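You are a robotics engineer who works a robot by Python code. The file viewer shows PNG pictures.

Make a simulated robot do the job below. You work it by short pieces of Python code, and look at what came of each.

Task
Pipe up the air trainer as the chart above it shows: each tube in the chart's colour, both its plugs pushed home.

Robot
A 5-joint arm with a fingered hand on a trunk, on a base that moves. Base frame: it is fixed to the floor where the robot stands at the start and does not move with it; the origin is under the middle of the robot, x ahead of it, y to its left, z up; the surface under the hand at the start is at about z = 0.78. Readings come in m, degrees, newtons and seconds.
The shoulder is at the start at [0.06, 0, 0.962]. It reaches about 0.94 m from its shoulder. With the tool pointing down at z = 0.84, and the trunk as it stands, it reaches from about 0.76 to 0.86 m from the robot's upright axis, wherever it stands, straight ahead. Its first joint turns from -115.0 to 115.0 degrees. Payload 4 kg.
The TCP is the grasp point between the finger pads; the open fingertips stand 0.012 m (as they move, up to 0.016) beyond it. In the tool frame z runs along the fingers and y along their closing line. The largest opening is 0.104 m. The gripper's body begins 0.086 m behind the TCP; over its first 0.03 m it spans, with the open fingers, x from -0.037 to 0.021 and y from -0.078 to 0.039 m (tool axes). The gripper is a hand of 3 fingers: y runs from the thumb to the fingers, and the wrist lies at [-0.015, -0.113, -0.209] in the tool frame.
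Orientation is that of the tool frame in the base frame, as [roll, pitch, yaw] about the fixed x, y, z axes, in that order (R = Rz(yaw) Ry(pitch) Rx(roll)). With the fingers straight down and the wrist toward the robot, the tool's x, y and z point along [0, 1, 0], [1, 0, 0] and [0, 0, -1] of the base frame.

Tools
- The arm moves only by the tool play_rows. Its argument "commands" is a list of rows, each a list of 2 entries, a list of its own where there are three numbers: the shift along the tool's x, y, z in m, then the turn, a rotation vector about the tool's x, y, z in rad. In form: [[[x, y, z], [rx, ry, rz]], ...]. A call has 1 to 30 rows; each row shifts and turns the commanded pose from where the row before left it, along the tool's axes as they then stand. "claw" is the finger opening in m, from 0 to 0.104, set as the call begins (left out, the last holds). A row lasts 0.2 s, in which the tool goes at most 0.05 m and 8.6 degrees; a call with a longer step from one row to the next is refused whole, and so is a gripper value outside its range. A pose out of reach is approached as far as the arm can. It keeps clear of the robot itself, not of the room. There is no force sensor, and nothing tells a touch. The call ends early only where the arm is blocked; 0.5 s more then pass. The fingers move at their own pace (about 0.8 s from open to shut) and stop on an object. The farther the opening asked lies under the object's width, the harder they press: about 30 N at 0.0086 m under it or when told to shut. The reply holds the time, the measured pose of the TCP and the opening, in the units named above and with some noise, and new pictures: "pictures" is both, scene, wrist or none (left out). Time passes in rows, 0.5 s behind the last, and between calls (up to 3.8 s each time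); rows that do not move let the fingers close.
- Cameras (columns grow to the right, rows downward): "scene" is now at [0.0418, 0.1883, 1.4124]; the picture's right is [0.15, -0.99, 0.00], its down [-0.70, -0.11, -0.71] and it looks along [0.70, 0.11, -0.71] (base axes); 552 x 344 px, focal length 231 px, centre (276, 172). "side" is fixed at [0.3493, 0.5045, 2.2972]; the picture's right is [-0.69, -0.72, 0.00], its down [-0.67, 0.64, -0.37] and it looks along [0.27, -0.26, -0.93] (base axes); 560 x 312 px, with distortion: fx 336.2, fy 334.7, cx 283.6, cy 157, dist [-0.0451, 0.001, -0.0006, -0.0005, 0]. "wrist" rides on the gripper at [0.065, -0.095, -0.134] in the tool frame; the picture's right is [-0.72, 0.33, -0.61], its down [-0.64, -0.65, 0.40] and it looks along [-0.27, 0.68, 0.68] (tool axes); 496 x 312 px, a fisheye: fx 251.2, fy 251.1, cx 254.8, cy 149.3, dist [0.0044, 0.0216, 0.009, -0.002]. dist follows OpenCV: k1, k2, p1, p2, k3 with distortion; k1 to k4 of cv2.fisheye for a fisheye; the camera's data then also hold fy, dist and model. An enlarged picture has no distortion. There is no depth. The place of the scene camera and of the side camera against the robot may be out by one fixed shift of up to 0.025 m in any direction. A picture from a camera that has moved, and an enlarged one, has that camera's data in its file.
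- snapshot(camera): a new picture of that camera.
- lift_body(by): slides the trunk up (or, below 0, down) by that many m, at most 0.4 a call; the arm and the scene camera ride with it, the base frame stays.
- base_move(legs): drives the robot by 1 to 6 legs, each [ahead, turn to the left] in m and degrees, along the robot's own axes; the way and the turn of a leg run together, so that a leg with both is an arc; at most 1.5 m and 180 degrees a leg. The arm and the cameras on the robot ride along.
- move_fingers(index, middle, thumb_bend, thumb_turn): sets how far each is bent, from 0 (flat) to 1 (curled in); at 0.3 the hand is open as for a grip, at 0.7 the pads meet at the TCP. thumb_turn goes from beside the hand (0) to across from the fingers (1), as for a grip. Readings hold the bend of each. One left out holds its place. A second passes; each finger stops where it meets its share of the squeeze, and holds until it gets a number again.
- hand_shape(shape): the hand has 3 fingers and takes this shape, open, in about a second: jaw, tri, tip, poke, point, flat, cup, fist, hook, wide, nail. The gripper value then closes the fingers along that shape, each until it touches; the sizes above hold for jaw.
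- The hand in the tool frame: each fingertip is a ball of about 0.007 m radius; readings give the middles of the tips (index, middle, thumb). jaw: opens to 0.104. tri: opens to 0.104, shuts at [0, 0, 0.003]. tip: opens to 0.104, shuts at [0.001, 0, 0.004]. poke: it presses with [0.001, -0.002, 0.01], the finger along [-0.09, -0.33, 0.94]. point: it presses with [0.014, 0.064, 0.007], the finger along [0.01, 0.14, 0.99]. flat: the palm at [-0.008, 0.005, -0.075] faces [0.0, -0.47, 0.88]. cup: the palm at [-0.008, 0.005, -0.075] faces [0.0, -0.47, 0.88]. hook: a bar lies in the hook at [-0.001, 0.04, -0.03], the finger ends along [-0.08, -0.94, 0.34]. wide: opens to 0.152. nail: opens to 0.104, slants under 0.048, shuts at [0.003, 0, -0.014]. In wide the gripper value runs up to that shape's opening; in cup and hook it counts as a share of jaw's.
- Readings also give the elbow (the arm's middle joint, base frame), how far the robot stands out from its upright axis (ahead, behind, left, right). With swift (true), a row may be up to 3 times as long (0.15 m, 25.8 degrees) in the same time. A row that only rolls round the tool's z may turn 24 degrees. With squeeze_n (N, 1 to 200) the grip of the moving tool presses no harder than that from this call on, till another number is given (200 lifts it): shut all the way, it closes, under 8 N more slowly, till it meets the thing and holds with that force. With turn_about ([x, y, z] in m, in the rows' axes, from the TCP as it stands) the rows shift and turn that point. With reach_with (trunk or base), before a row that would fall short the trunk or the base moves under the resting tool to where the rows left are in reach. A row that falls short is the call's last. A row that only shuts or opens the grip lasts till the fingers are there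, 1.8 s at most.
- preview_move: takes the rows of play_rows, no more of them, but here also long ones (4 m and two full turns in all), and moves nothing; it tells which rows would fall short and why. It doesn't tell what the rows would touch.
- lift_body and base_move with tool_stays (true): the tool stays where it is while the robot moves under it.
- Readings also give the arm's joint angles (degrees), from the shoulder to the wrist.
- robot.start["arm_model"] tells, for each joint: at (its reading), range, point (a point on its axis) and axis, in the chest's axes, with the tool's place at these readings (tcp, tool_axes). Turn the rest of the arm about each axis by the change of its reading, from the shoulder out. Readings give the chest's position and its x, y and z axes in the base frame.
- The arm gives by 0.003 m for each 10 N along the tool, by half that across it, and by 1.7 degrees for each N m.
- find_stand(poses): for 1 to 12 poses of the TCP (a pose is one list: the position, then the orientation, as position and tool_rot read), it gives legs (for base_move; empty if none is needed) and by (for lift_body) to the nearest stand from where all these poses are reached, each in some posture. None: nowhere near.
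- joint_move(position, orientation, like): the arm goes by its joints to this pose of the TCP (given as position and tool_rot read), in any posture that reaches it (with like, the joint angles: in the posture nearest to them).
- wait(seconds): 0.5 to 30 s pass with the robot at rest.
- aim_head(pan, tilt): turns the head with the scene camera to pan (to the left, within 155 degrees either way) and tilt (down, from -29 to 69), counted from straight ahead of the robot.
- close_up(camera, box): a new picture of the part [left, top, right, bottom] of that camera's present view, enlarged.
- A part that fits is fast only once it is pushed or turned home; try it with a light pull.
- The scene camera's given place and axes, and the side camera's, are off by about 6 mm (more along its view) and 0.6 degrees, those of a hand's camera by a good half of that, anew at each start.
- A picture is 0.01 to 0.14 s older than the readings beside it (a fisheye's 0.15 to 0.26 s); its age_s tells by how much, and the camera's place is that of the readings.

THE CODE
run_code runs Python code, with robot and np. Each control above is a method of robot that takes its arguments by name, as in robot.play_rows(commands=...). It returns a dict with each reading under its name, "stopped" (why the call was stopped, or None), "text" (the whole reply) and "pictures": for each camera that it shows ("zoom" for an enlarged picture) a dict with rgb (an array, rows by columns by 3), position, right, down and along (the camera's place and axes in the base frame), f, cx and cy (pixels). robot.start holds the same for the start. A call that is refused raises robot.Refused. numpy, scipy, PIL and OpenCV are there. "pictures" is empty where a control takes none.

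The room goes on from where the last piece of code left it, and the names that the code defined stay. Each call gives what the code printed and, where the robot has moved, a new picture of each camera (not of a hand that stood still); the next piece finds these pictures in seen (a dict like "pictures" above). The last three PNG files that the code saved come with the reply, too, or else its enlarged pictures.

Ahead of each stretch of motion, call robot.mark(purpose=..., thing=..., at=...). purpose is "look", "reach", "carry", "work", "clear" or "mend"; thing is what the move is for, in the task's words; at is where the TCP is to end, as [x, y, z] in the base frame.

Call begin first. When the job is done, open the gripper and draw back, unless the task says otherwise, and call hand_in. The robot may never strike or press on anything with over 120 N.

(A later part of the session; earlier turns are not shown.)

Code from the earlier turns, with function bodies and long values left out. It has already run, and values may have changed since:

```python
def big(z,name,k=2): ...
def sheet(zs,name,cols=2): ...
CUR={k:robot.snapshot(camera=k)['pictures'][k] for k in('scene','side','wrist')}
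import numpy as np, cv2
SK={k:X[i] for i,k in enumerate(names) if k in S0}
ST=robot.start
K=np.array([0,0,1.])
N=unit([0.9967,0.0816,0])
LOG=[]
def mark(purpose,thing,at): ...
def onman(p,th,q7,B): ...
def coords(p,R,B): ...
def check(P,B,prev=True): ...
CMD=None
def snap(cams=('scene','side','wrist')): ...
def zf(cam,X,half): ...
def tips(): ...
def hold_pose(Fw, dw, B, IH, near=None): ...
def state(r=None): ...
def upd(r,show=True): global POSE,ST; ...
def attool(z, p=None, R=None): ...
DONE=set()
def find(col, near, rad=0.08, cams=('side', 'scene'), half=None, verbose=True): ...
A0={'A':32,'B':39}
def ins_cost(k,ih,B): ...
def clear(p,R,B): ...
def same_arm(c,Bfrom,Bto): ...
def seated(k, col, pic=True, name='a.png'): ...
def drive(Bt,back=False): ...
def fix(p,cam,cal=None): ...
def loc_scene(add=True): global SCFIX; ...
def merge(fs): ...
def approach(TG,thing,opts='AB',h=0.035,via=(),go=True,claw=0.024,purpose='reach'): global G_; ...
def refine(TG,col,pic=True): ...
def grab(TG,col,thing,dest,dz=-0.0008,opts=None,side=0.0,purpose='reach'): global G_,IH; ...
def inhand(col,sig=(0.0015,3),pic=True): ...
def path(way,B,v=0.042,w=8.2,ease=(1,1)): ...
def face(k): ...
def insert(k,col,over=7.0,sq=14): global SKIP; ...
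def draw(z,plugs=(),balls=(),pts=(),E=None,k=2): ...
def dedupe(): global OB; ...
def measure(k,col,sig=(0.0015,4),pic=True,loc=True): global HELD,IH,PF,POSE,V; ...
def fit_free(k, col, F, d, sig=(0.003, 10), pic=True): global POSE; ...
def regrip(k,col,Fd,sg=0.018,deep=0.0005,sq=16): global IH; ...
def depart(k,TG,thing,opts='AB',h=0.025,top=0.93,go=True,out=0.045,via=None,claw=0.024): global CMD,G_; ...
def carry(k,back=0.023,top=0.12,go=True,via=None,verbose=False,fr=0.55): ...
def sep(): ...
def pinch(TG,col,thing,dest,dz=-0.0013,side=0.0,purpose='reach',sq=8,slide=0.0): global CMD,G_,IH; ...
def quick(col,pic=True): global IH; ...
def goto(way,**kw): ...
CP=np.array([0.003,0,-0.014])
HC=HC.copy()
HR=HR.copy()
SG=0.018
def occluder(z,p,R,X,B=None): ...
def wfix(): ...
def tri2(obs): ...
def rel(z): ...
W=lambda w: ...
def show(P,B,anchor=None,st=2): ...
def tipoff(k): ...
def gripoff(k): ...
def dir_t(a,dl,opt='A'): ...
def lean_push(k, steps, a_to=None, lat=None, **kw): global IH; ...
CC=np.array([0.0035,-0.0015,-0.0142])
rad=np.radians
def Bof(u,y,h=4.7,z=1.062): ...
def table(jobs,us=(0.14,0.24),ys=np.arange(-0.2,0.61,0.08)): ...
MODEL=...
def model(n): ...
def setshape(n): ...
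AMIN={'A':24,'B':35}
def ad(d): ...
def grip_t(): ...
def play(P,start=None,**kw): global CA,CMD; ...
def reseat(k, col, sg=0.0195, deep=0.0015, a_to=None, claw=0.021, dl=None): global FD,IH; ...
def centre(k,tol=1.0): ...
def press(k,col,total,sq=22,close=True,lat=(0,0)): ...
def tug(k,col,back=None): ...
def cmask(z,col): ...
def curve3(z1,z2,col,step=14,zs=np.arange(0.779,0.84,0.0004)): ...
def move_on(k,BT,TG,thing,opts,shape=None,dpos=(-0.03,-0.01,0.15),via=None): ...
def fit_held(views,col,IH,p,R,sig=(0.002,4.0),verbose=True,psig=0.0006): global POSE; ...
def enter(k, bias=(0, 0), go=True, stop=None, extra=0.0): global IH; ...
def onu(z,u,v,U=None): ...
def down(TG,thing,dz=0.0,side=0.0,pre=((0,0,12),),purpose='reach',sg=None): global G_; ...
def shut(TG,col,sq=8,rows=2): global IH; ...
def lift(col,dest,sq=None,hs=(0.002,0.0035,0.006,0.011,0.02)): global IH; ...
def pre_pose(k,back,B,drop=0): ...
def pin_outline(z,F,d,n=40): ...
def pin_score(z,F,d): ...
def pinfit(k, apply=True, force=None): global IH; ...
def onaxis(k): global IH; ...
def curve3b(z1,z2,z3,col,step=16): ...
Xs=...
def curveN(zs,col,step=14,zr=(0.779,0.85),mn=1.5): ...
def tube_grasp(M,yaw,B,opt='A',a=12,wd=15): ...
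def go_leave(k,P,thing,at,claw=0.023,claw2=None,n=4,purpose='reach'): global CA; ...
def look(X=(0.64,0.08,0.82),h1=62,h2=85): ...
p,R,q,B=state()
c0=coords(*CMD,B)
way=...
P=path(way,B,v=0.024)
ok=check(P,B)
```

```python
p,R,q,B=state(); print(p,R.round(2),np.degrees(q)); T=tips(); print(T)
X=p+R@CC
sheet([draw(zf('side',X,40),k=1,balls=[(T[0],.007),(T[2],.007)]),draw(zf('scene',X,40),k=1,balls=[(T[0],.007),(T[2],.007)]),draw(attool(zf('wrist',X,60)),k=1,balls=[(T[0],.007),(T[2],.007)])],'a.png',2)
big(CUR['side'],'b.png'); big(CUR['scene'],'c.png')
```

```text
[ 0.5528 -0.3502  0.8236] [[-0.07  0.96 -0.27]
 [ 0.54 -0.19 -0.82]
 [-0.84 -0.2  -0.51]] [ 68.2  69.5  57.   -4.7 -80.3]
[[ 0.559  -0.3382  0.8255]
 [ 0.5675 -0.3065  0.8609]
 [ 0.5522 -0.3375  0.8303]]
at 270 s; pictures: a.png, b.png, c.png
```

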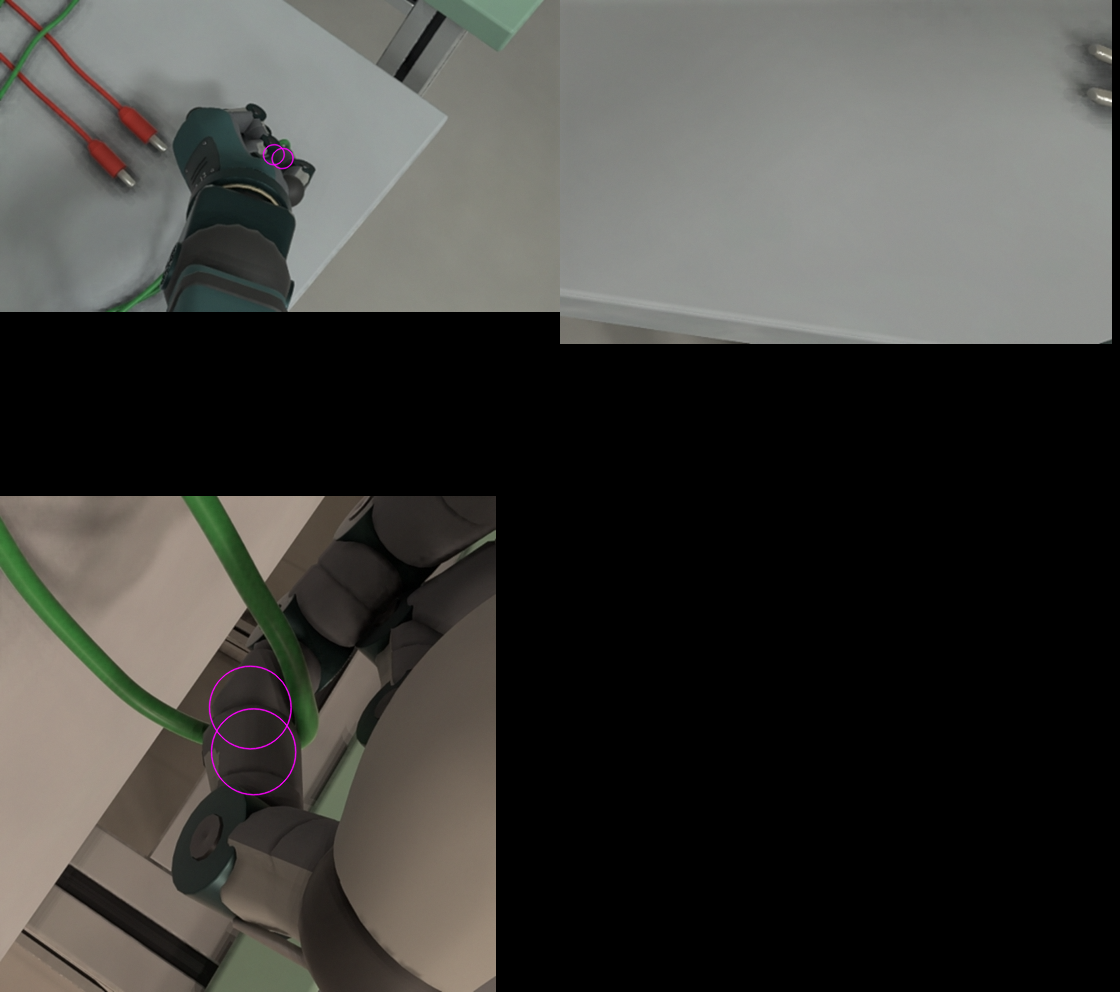

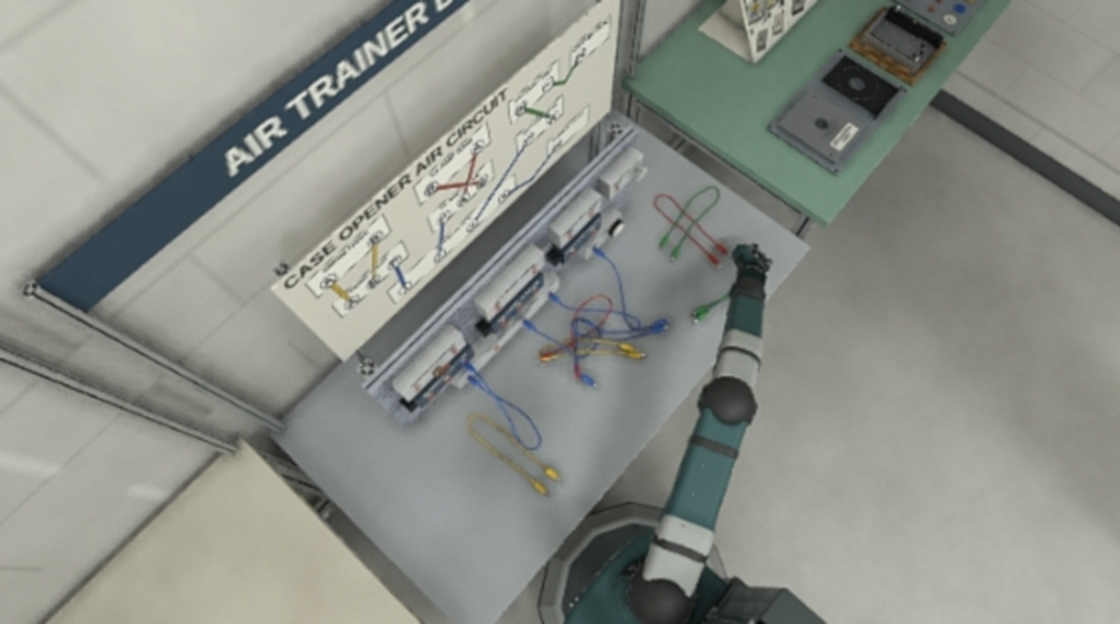

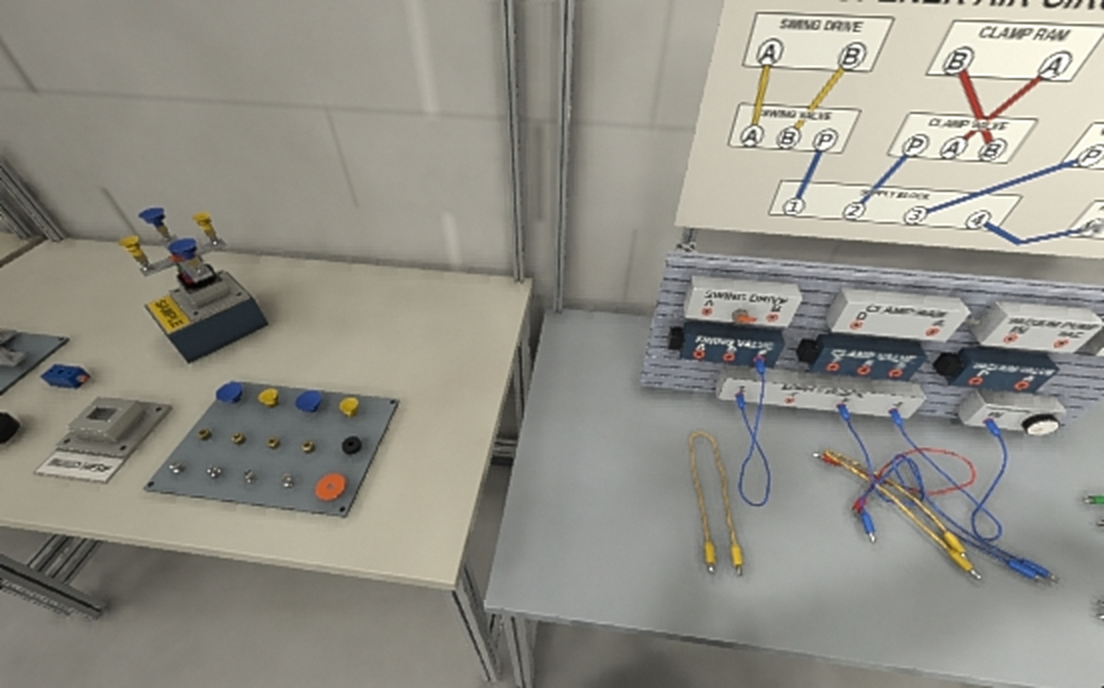

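```python
X=np.array([0.71,0.15,0.80]); ZS=zf('side',X,34); ZC=zf('scene',X,44)
sheet([draw(ZS,k=2)],'a.png',1); sheet([draw(ZC,k=2)],'b.png',1)
Xs=curveN([ZS,ZC],'yellow',step=16); print(Xs.round(4))
fs=find('red',np.array([0.76,0.19,0.788]),0.04); fs=find('red',np.array([0.68,0.17,0.788]),0.03); fs=find('blue',np.array([0.655,0.16,0.788]),0.03)
```

```text
Traceback (most recent call last):
  File "code153", line 3, in <module>
    Xs=curveN([ZS,ZC],'yellow',step=16); print(Xs.round(4))
  File "code137", line 2, in curveN
    Ds=[ndi.gaussian_filter(ndi.distance_transform_edt(cmask(z,col)),1.0) for z in zs]; d1=Ds[0]
                                                       ~~~~~^^^^^^^
  File "code115", line 4, in cmask
    return (s>110)&{'Y':(h>15)&(h<35),'G':(h>45)&(h<85),'B':(h>95)&(h<125),'R':(h<8)|(h>170)}[col]
                   ~~~~~~~~~~~~~~~~~~~~~~~~~~~~~~~~~~~~~~~~~~~~~~~~~~~~~~~~~~~~~~~~~~~~~~~~~~^^^^^
KeyError: 'yellow'
at 272 s; pictures: a.png, b.png
```

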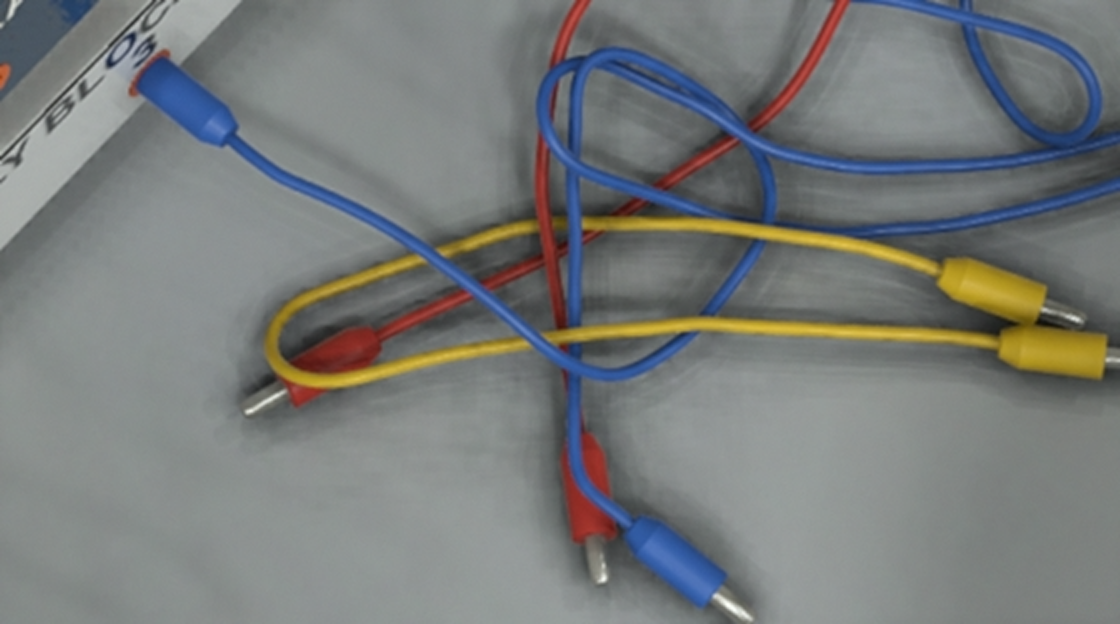

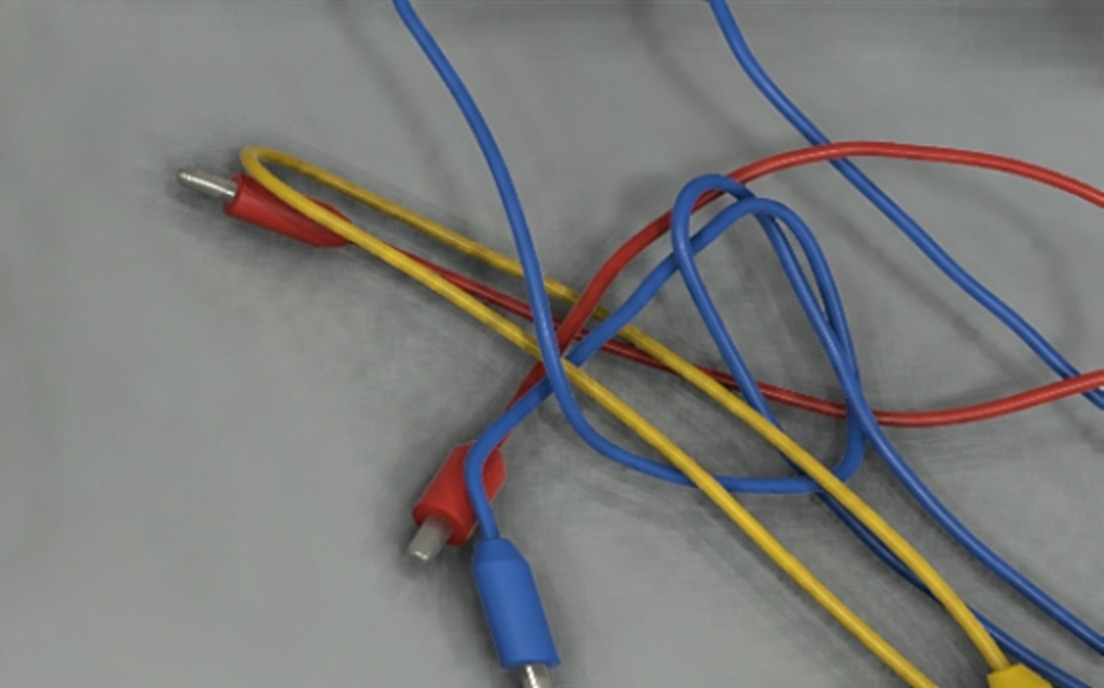

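```python
Xs=curveN([ZS,ZC],'Y',step=16); print(Xs.round(4))
fs=find('R',np.array([0.76,0.19,0.788]),0.04); fs=find('R',np.array([0.68,0.17,0.788]),0.03); fs=find('B',np.array([0.655,0.16,0.788]),0.03)
print(HC.round(3),HR)
```

```text
[[0.7635 0.2128 0.7893]
 [0.7514 0.2174 0.8   ]
 [0.7679 0.2019 0.7846]
 [0.7661 0.1925 0.7834]
 [0.7377 0.2112 0.8064]
 [0.7621 0.1828 0.783 ]
 [0.7311 0.2011 0.8068]
 [0.7548 0.1666 0.7834]
 [0.7258 0.1912 0.8064]
 [0.7196 0.1799 0.8052]
 [0.7468 0.1509 0.7846]
 [0.7113 0.1682 0.806 ]
 [0.7393 0.1355 0.7853]
 [0.732  0.1273 0.7877]
 [0.6957 0.1461 0.8044]
 [0.7217 0.1187 0.7917]
 [0.6908 0.1381 0.802 ]
 [0.7146 0.112  0.7929]
 [0.6754 0.1404 0.8421]
 [0.7071 0.1049 0.7945]
 [0.7002 0.0987 0.7945]
 [0.6757 0.1182 0.7968]
 [0.6917 0.0926 0.7965]
 [0.6599 0.1237 0.8409]
 [0.683  0.0866 0.7972]
 [0.6536 0.1165 0.8393]
 [0.6758 0.0809 0.7972]
 [0.6435 0.1069 0.8377]
 [0.6678 0.075  0.7968]
 [0.6459 0.0876 0.7905]
 [0.6604 0.0693 0.7957]
 [0.6527 0.0637 0.7933]
 [0.6371 0.0775 0.7885]
 [0.6442 0.0589 0.7909]
 [0.6236 0.0798 0.8191]]
  found R side [0.7467 0.2047 0.788 ] yaw 77.1 good edges 63
  found R scene [0.7467 0.2041 0.788 ] yaw 76.9 good edges 66
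  found B side [0.6376 0.1743 0.788 ] yaw -173.7 good edges 99
  found B scene [0.6388 0.1728 0.788 ] yaw -178.4 good edges 93
[[ 0.003  0.019 -0.014]
 [ 0.002 -0.019 -0.014]
 [ 0.002  0.033 -0.02 ]
 [ 0.001  0.05  -0.044]
 [ 0.01   0.026 -0.085]
 [ 0.001 -0.038 -0.019]
 [ 0.    -0.045 -0.048]
 [ 0.    -0.045 -0.075]
 [-0.01   0.004 -0.031]
 [-0.013  0.033 -0.031]
 [-0.015  0.035 -0.075]
 [-0.008  0.008 -0.097]
 [-0.009 -0.025 -0.113]
 [-0.014 -0.06  -0.138]
 [-0.015 -0.085 -0.172]
 [-0.015 -0.113 -0.209]
 [ 0.072 -0.102 -0.143]
 [ 0.035 -0.09  -0.15 ]] [0.007  0.008  0.0085 0.011  0.013  0.0085 0.012  0.018  0.009  0.0095 0.011  0.024  0.03   0.034  0.038  0.043  0.019  0.01  ]
at 276 s; pictures: 1718_zoom.png, 1719_zoom.png, 1720_zoom.png
```

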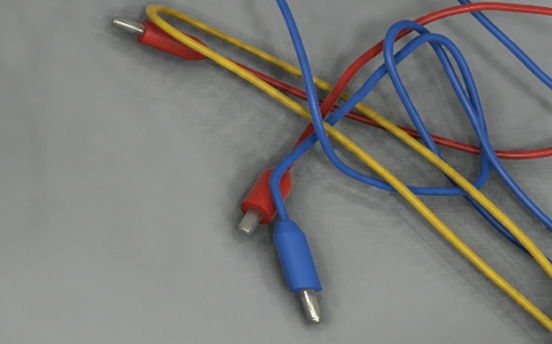

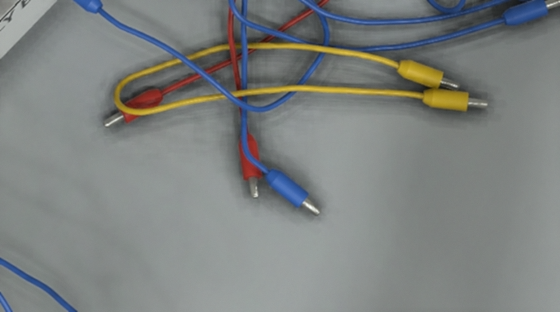

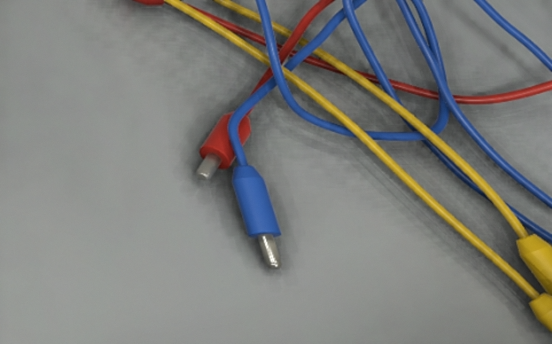

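```python
model('nail'); left=[k for k in SK if k not in DONE]
ys=np.arange(-0.2,0.61,0.1)
print(' '*12+' '.join('%6.2f'%y for y in ys))
for k in left:
    for opt in 'AB':
        n=dir_t(30 if opt=='A' else 35,0,opt); ih=(CC+n*0.019,n); s=''
        for yy in ys:
            B_=Bof(0.24 if yy<0.35 else 0.205,yy); c,q_=ins_cost(k,ih,B_)
            if q_ is None: s+='     . '; continue
            h=hold_pose(SK[k],N,B_,ih); cl=clear(*h,B_); roll=np.degrees(np.arcsin(h[1][2,1]))
            s+=' %2.0f/%3.0f'%(min(c,99),roll) if c<30 else '     . '
        print('%-4s %s %.2f'%(k,opt,SK[k][1]),s)
p,R,q,B=state(); MG=np.array([0.729,0.198,0.8066-0.004])
for yw in(61,-119):
    for o in 'AB': print(yw,o,end=''); tube_grasp(MG,rad(yw),B,o)
```

```text
-0.20  -0.10   0.00   0.10   0.20   0.30   0.40   0.50   0.60
SDA  A 0.48      .   0/-14  0/-19  0/-24  0/-29  0/-34  0/-39  0/-43  0/-47
SDA  B 0.48      .   1/-75  0/-68  0/-61  0/-55  0/-49  0/-43  0/-37  0/-32
SDB  A 0.38   0/-14  0/-19  0/-24  0/-29  0/-34  0/-38  0/-43  0/-47  0/-52
SDB  B 0.38   1/-75  0/-68  0/-62  0/-55  0/-49  0/-43  0/-37  0/-32  0/-26
CRB  A 0.25   0/-20  0/-25  0/-30  0/-35  0/-39  0/-44  0/-48  0/-53  0/-57
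CRB  B 0.25   0/-66  0/-60  0/-54  0/-48  0/-42  0/-36  0/-30  0/-25  0/-19
CRA  A 0.14   0/-26  0/-30  0/-35  0/-40  0/-45  0/-49  0/-53  0/-58  0/-63
CRA  B 0.14   0/-59  0/-53  0/-47  0/-41  0/-35  0/-29  0/-24  0/-18  0/-12
VPI  A 0.03   0/-31  0/-36  0/-40  0/-45  0/-50  0/-55  0/-58  0/-63     . 
VPI  B 0.03   0/-53  0/-47  0/-41  0/-35  0/-28  0/-22  0/-17  0/-11     . 
VPV  A -0.04   0/-34  0/-39  0/-44  0/-48  0/-53  0/-58  0/-62     .      . 
VPV  B -0.04   0/-48  0/-42  0/-36  0/-30  0/-24  0/-18  0/-13  0/ -7     . 
CUP  A -0.12   0/-38  0/-43  0/-48  0/-52  0/-57  0/-62  1/-66     .      . 
CUP  B -0.12   0/-43  0/-37  0/-31  0/-25  0/-19  0/-12  0/ -7     .      . 
SVA  A 0.47      .   0/-15  0/-20  0/-24  0/-29  0/-34  0/-39  0/-43  0/-48
SVA  B 0.47      .   1/-74  0/-67  0/-61  0/-55  0/-49  0/-42  0/-37  0/-31
SVB  A 0.42   0/-12  0/-17  0/-22  0/-27  0/-32  0/-36  0/-41  0/-46  0/-50
SVB  B 0.42   3/-78  0/-71  0/-64  0/-58  0/-52  0/-46  0/-40  0/-34  0/-28
CVP  A 0.25   0/-21  0/-25  0/-30  0/-35  0/-40  0/-44  0/-49  0/-53  0/-58
CVP  B 0.25   0/-66  0/-60  0/-53  0/-47  0/-41  0/-35  0/-30  0/-24  0/-18
CVA  A 0.20   0/-23  0/-28  0/-33  0/-37  0/-42  0/-47  0/-51  0/-55  0/-60
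CVA  B 0.20   0/-63  0/-57  0/-50  0/-44  0/-38  0/-32  0/-27  0/-21  0/-15
CVB  A 0.15   0/-25  0/-30  0/-35  0/-40  0/-44  0/-49  0/-53  0/-58  0/-62
CVB  B 0.15   0/-60  0/-53  0/-47  0/-41  0/-35  0/-29  0/-24  0/-18  0/-12
VVP  A 0.02   0/-31  0/-36  0/-41  0/-45  0/-50  0/-55  0/-59  0/-64     . 
VVP  B 0.02   0/-52  0/-46  0/-40  0/-34  0/-28  0/-22  0/-17  0/-11     . 
VVA  A -0.05   0/-35  0/-39  0/-44  0/-49  0/-54  0/-58  0/-62  1/-67     . 
VVA  B -0.05   0/-48  0/-42  0/-36  0/-30  0/-24  0/-17  0/-12  0/ -6     . 
S2   A 0.28   0/-19  0/-24  0/-29  0/-33  0/-38  0/-43  0/-47  0/-52  0/-56
S2   B 0.28   0/-68  0/-62  0/-56  0/-49  0/-43  0/-37  0/-32  0/-26  0/-20
61 A  tube grasp [ 7.  0. 16.] [ 25.  69.  52.  97. 169.] [ 0.017 -0.043]
61 B  tube grasp [ 9. -0. -8.] [ 29.  39. 117. -14.  14.] [0.016 0.018]
-119 A  tube grasp [ 7.  0. 13.] [ 28.  39. 115. -12. -11.] [ 0.017 -0.006]
-119 B  tube grasp [10. -0. -5.] [  24.   72.   47.   99. -163.] [ 0.016 -0.043]
at 276 s; pictures: none, as the robot has not moved
```

```python
p,R,q,B=state(); c0=coords(p,R,B)
c1=c0+np.r_[-R[:,2]*0.025+K*0.02,0,0]; c2=c0+np.r_[-R[:,2]*0.06+K*0.06+N*0.015,0,rad(10)]
P=[(p,onman(p,c0[3],c0[4],B))]*2+path([c0,c1,c2],B)
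if check(P,B):
    mark('clear','green tube',c2[:3]); play(P,start=P[0],claw=0.06)
look((0.58,-0.22,0.80),50,70)
seen_=set()
for l in LOG:
    if l.get('shape')=='nail':
        k_=round(l['grip_width'],3)
        if k_ not in seen_: seen_.add(k_); print(k_,l['bend'],l['fingertips'])
```

```text
rows 7 min table 0.035 panel 0.201 far 0.000 qmin [ 65.  54.  57.  -6. -80.] qmax [ 68.  70.  71.  -3. -70.]
every row is in reach
  t 280.1 p [ 0.5832 -0.3007  0.9156] q [ 65.  54.  71.  -3. -70.] sep 73.9 give mm [ 0.  -0.3  2.8]
0.095 [0.32, 0.93, 0.33, 0.98] [[0.0002, 0.0552, 0.0028], [-0.0093, -0.0044, -0.0462], [0.0, -0.0569, 0.0025]]
0.022 [0.71, 0.93, 0.5, 1.0] [[0.0028, 0.0191, -0.0132], [-0.0093, -0.0044, -0.0462], [0.0023, -0.0198, -0.0135]]
0.008 [0.74, 0.96, 0.5, 1.0] [[0.0036, 0.0103, -0.0146], [-0.0089, -0.0038, -0.052], [0.003, -0.0134, -0.0154]]
0.007 [0.74, 1.0, 0.5, 1.0] [[0.0036, 0.0095, -0.0134], [-0.0093, -0.0016, -0.0589], [0.0027, -0.0129, -0.0151]]
0.006 [0.75, 1.0, 0.5, 1.0] [[0.0045, 0.009, -0.0132], [-0.009, -0.0023, -0.0586], [0.0027, -0.0129, -0.0151]]
0.021 [0.72, 0.94, 0.5, 1.0] [[0.0019, 0.0179, -0.0143], [-0.0089, -0.0043, -0.0474], [0.0032, -0.0185, -0.0149]]
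0.024 [0.71, 0.93, 0.5, 1.0] [[0.0031, 0.0183, -0.0126], [-0.0094, -0.0033, -0.0468], [0.0018, -0.0188, -0.0152]]
0.028 [0.71, 0.93, 0.5, 1.0] [[0.0016, 0.0196, -0.0137], [-0.0089, -0.0041, -0.0474], [0.0018, -0.0228, -0.0145]]
0.025 [0.72, 0.93, 0.5, 1.0] [[0.0021, 0.0193, -0.0139], [-0.0089, -0.0041, -0.0474], [0.0027, -0.0193, -0.0149]]
0.009 [0.74, 0.97, 0.5, 1.0] [[0.0028, 0.0103, -0.0138], [-0.0093, -0.0045, -0.0533], [0.001, -0.0131, -0.0149]]
0.015 [0.73, 0.93, 0.5, 1.0] [[0.003, 0.0157, -0.0142], [-0.0094, -0.0044, -0.0469], [0.003, -0.0154, -0.0147]]
0.0 [0.76, 0.93, 0.5, 1.0] [[0.0039, 0.0047, -0.0133], [-0.0086, -0.0034, -0.0475], [0.0033, -0.0082, -0.0154]]
0.059 [0.51, 0.93, 0.38, 1.0] [[0.0003, 0.0356, -0.0046], [-0.008, -0.0039, -0.0483], [-0.0011, -0.0383, -0.0063]]
at 280 s; pictures: scene, wrist, side, a.png, b.png, c.png
```

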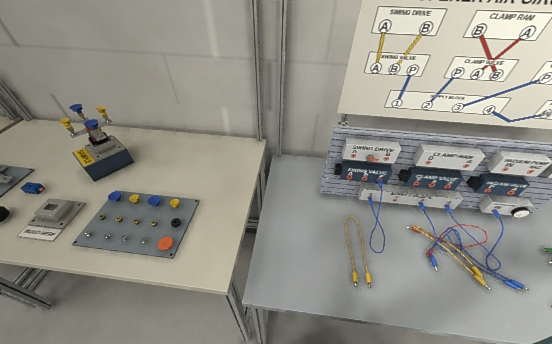

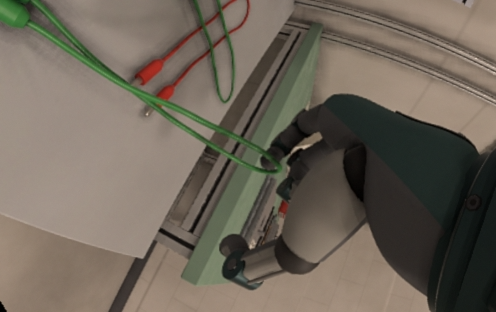

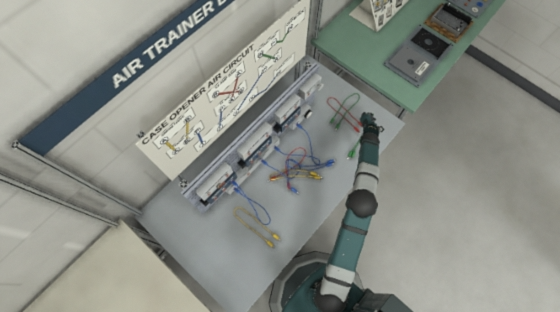

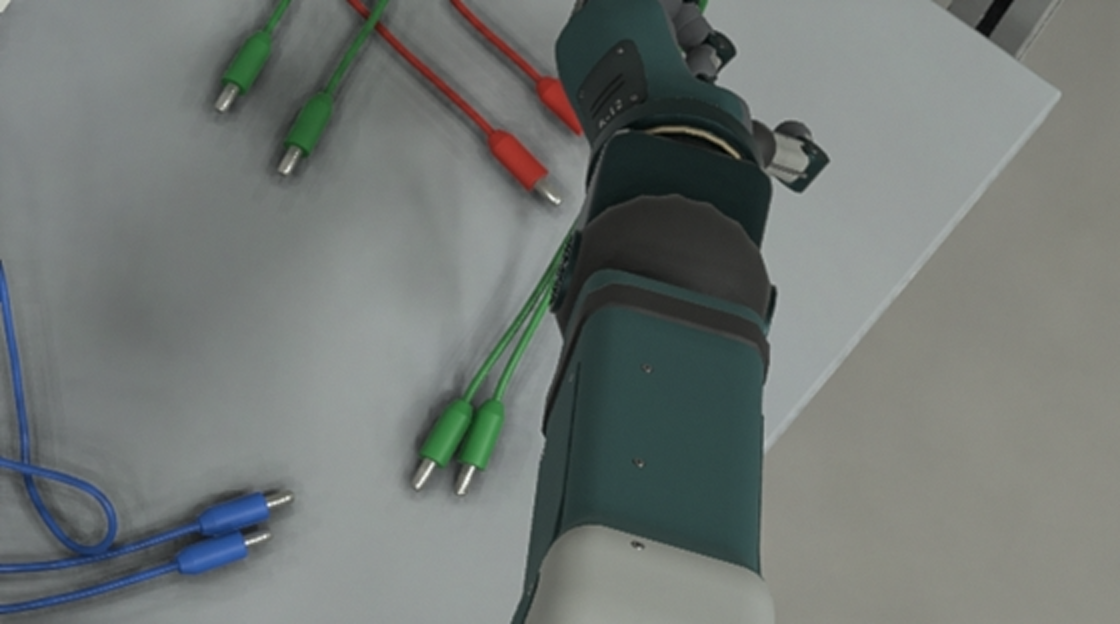

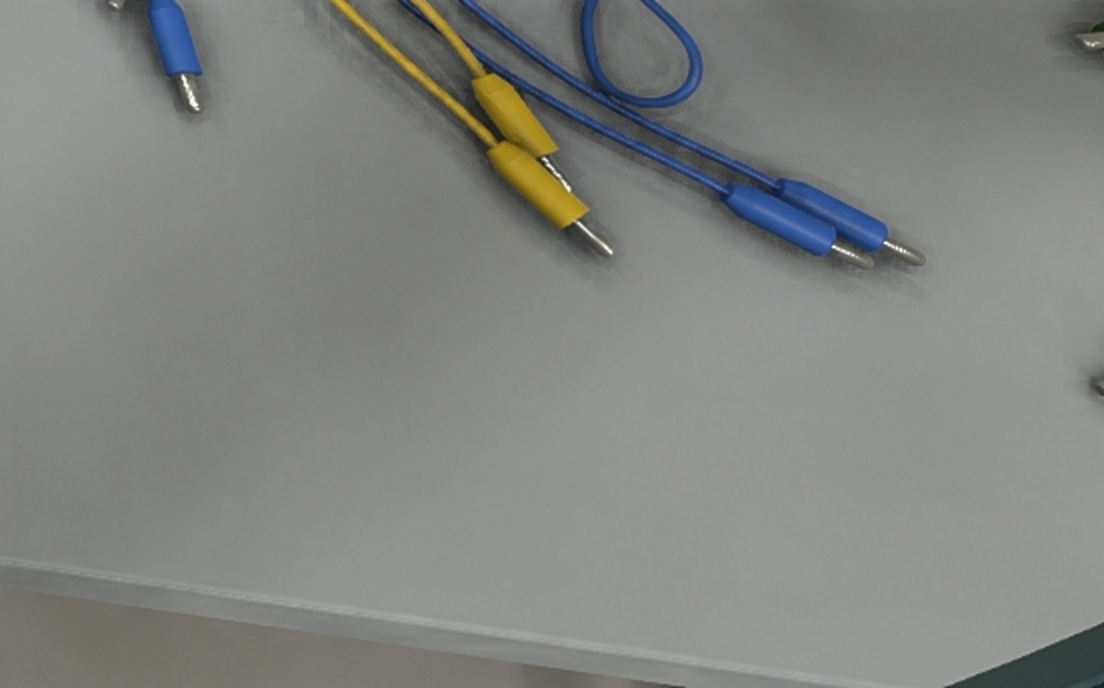

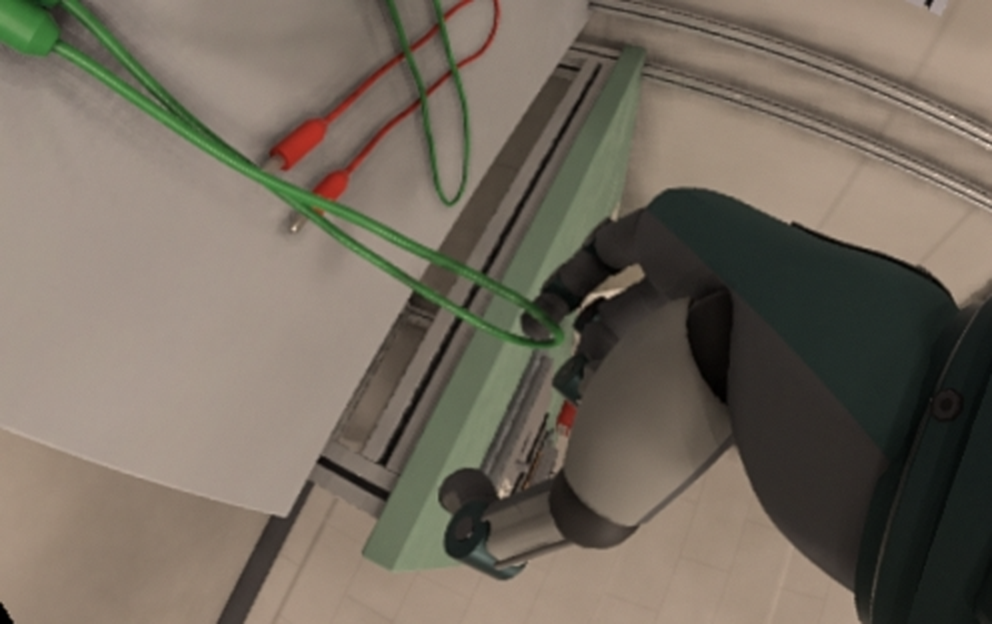

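```python
p,R,q,B=state(); c0=coords(p,R,B); tipw=np.array([0.562,-0.312,0.845]); pt_=np.array([0.53,-0.28,0.85])
for i in range(5): Rw=onman(pt_,rad(140),rad(-40),B); pt_=tipw-Rw@[0,0.055,0.003]
print(pt_,Rw.round(2))
c2=np.r_[pt_,rad(140),rad(-40)]
P=path([c0,c2],B)
if check(P,B):
    mark('clear','green tube',c2[:3]); play(P,claw=0.104)
snap(); big(CUR['wrist'],'c.png'); sheet([draw(zf('side',np.array([0.58,-0.22,0.80]),50),k=2)],'a.png',1)
```

```text
[ 0.5183 -0.2791  0.8515] [[ 0.51  0.81 -0.29]
 [ 0.76 -0.58 -0.3 ]
 [-0.41 -0.07 -0.91]]
rows 7 min table 0.076 panel 0.207 far 0.000 qmin [ 66.  54.  65.  -1. -68.] qmax [ 70.  58.  71.  18. -40.]
every row is in reach
  t 281.9 p [ 0.5194 -0.2772  0.8503] q [ 70.  57.  65.  18. -40.] sep 117.0 give mm [ 1.3  1.7 -1.1]
at 282 s; pictures: scene, wrist, side, c.png, a.png
```

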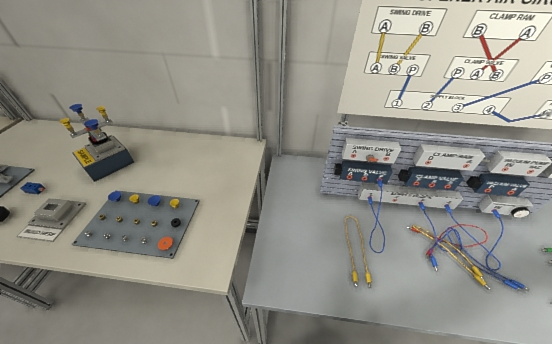

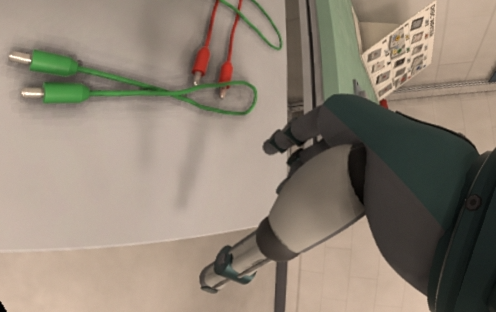

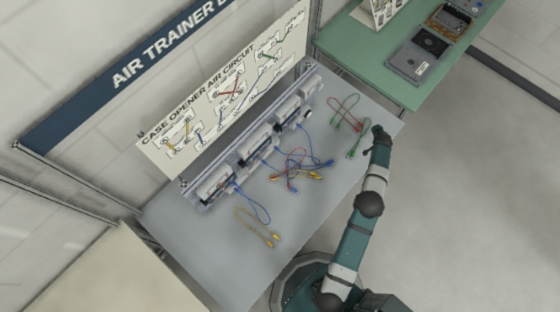

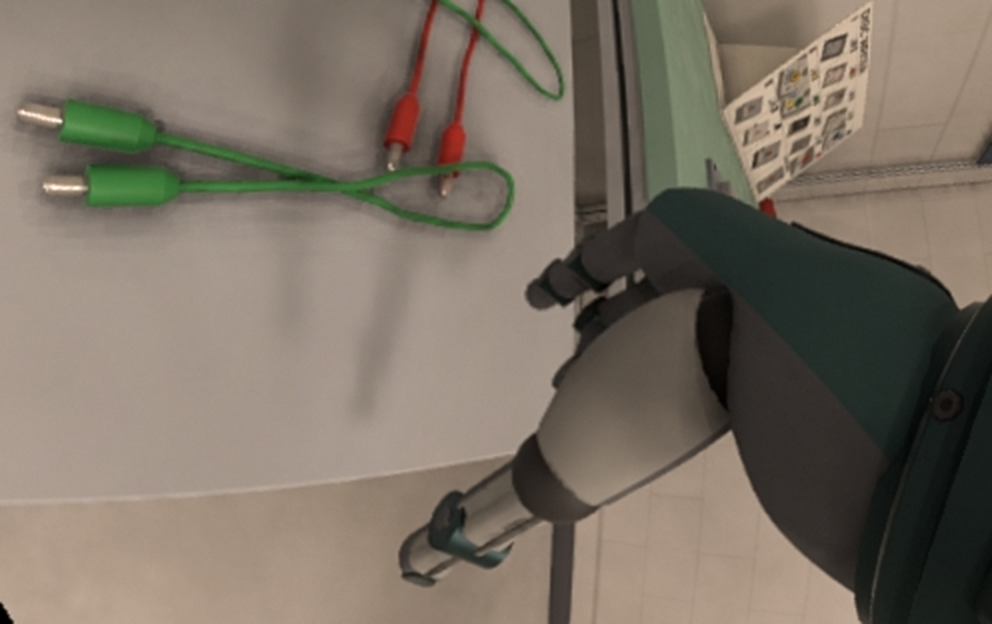

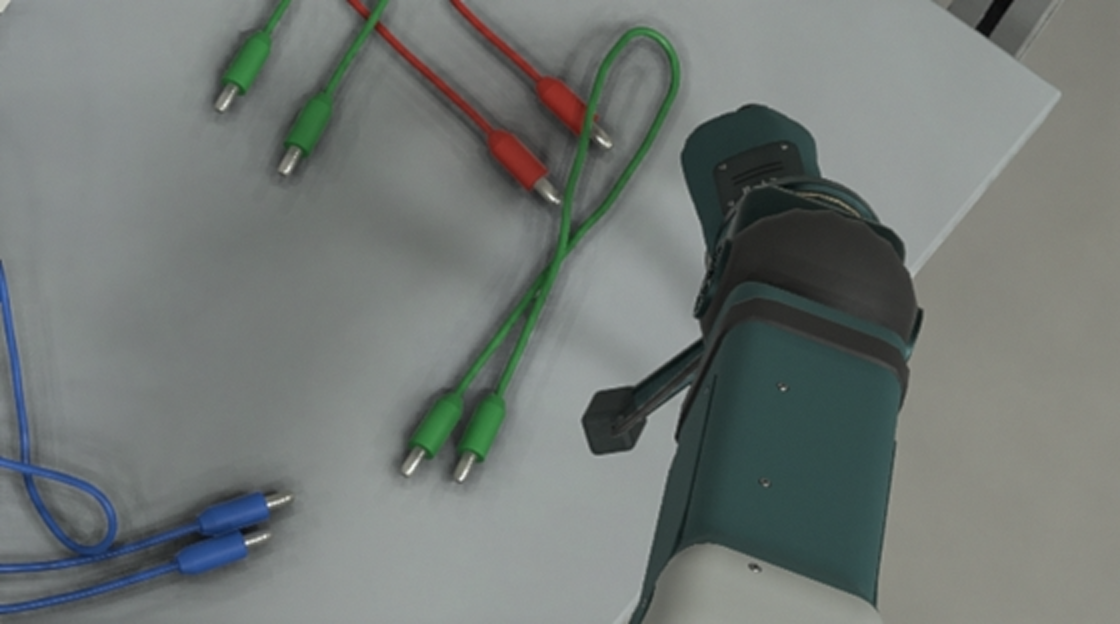

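```python
p,R,q,B=state(); c0=coords(p,R,B); gp=tube_grasp(MG,rad(61),B,'B',a=8); cg=coords(*gp,B); print(cg[:3],np.degrees(cg[3:]))
way=[c0,W([0.57,-0.17,0.91,141,-28]),W([0.67,0.12,0.90,142,5]),cg+np.r_[-N*0.004+K*0.028,0,0]]
P=path(way,B)
if check(P,B):
    mark('reach','yellow tube in the tangle',gp[0]); play(P,claw=0.016)
snap(); ZW=attool(zf('wrist',MG,70)); ZS=zf('side',MG,25); ZC=zf('scene',MG,30); T=tips()
bl=[(gp[0]+gp[1]@np.array(ST['fingertips'][i]),0.007) for i in(0,2)]
sheet([draw(z,k=1,pts=Xs[:12],balls=bl) for z in(ZW,ZS,ZC)],'a.png',2)
```

```text
tube grasp [ 6. -0. -5.] [ 29.  39. 116. -13.  10.] [0.016 0.014]
[0.7295 0.196  0.7878] [142.5332  10.0832]
rows 16 min table 0.044 panel 0.020 far 0.000 qmin [ 29.  22.  68. -10. -38.] qmax [ 69.  55. 120.  17.  10.]
every row is in reach
  t 285.5 p [0.7277 0.1956 0.8145] q [ 29.  35. 117.  -9.  10.] sep 30.6 give mm [ 2.2 -0.2 -1.2]
at 286 s; pictures: scene, wrist, side, a.png
```

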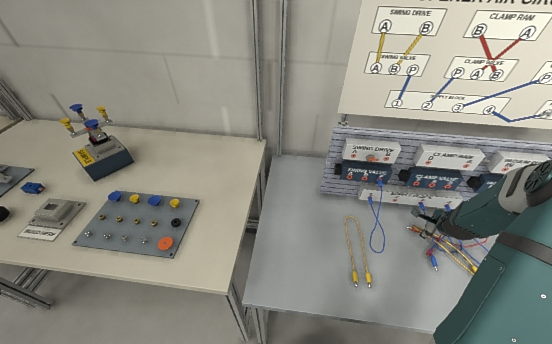

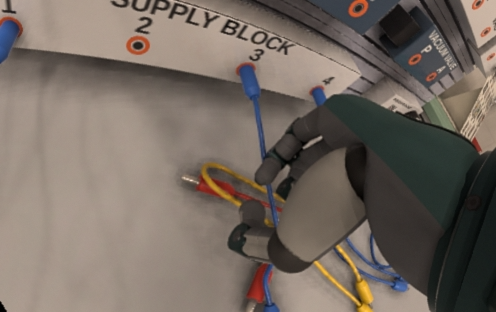

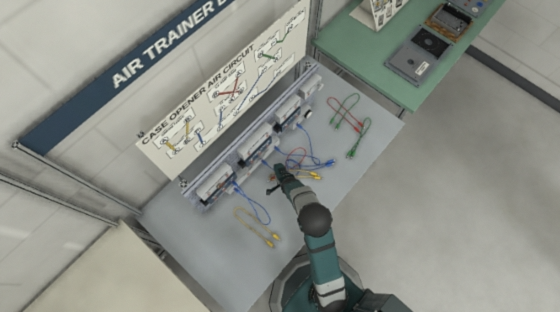

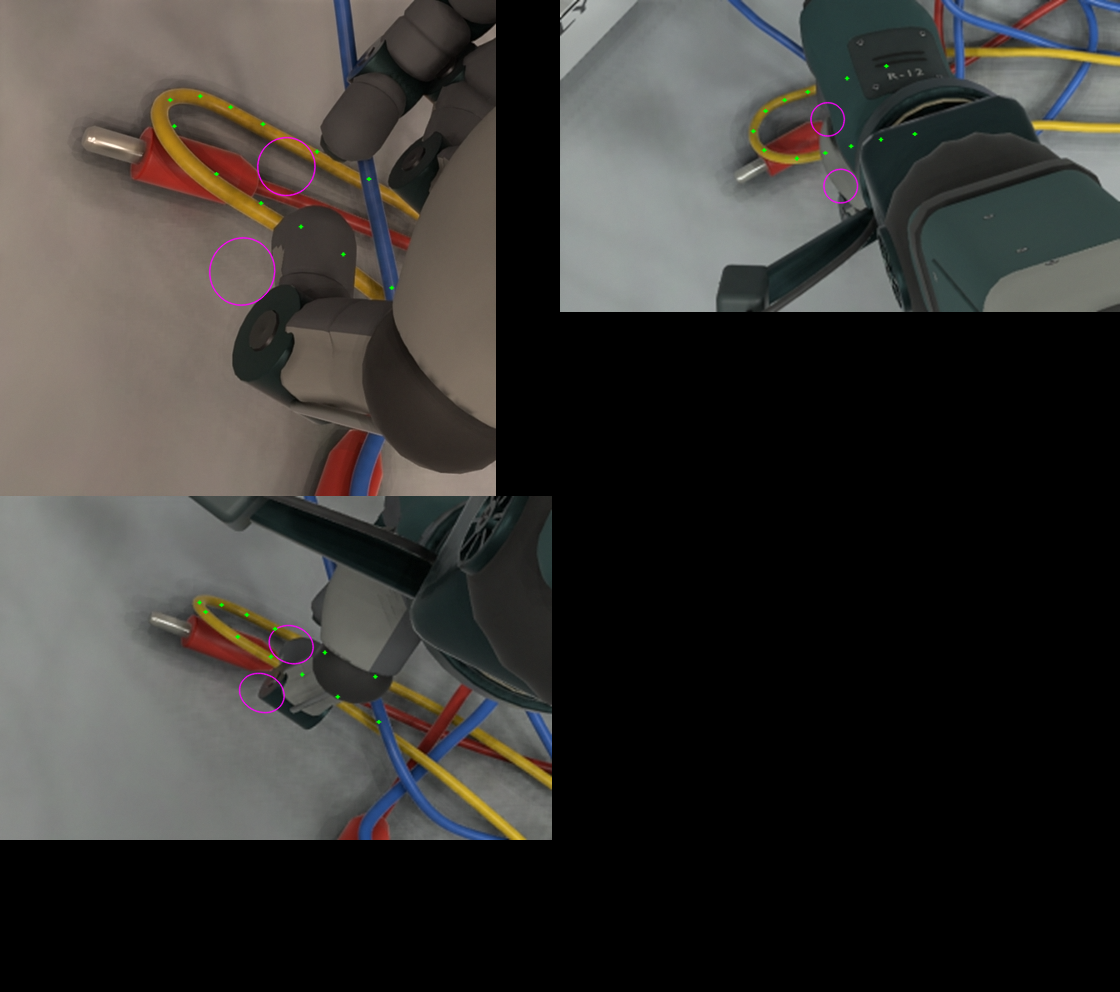

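```python
p,R,q,B=state(); c0=coords(p,R,B); MG=np.array([0.7295,0.2000,0.8022]); gp=tube_grasp(MG,rad(61),B,'B',a=8); cg=coords(*gp,B)
P=path([c0,cg+[0,0,0.012,0,0],cg],B,v=0.016)
if check(P,B):
    mark('reach','yellow tube in the tangle',gp[0]); play(P)
    upd(robot.play_rows(commands=[[[0,0,0],[0,0,0]]]*2,claw=0.0,squeeze_n=14,pictures='none'))
snap(); ZW=attool(zf('wrist',MG,70)); ZS=zf('side',MG,25); ZC=zf('scene',MG,30)
sheet([draw(z,k=1) for z in(ZW,ZS,ZC)],'a.png',2)
```

```text
tube grasp [ 6. -0. -5.] [ 29.  39. 116. -13.  10.] [0.016 0.012]
rows 4 min table 0.016 panel 0.011 far 0.000 qmin [ 29.  36. 116. -13.  10.] qmax [ 29.  39. 117. -10.  10.]
every row is in reach
  t 286.6 p [0.7296 0.1976 0.7882] q [ 29.  39. 116. -13.  10.] sep 31.8 give mm [-0.4 -0.3  0.8]
t 288.3 stop None p [0.7297 0.1974 0.7884] w 0.0 q [ 29.   39.3 116.2 -13.1  10.5] tips [0.0047, 0.0009, -0.0148] [0.0033, -0.0095, -0.0158] bend [0.78, 0.94, 0.5, 1.0]
at 288 s; pictures: scene, wrist, side, a.png
```

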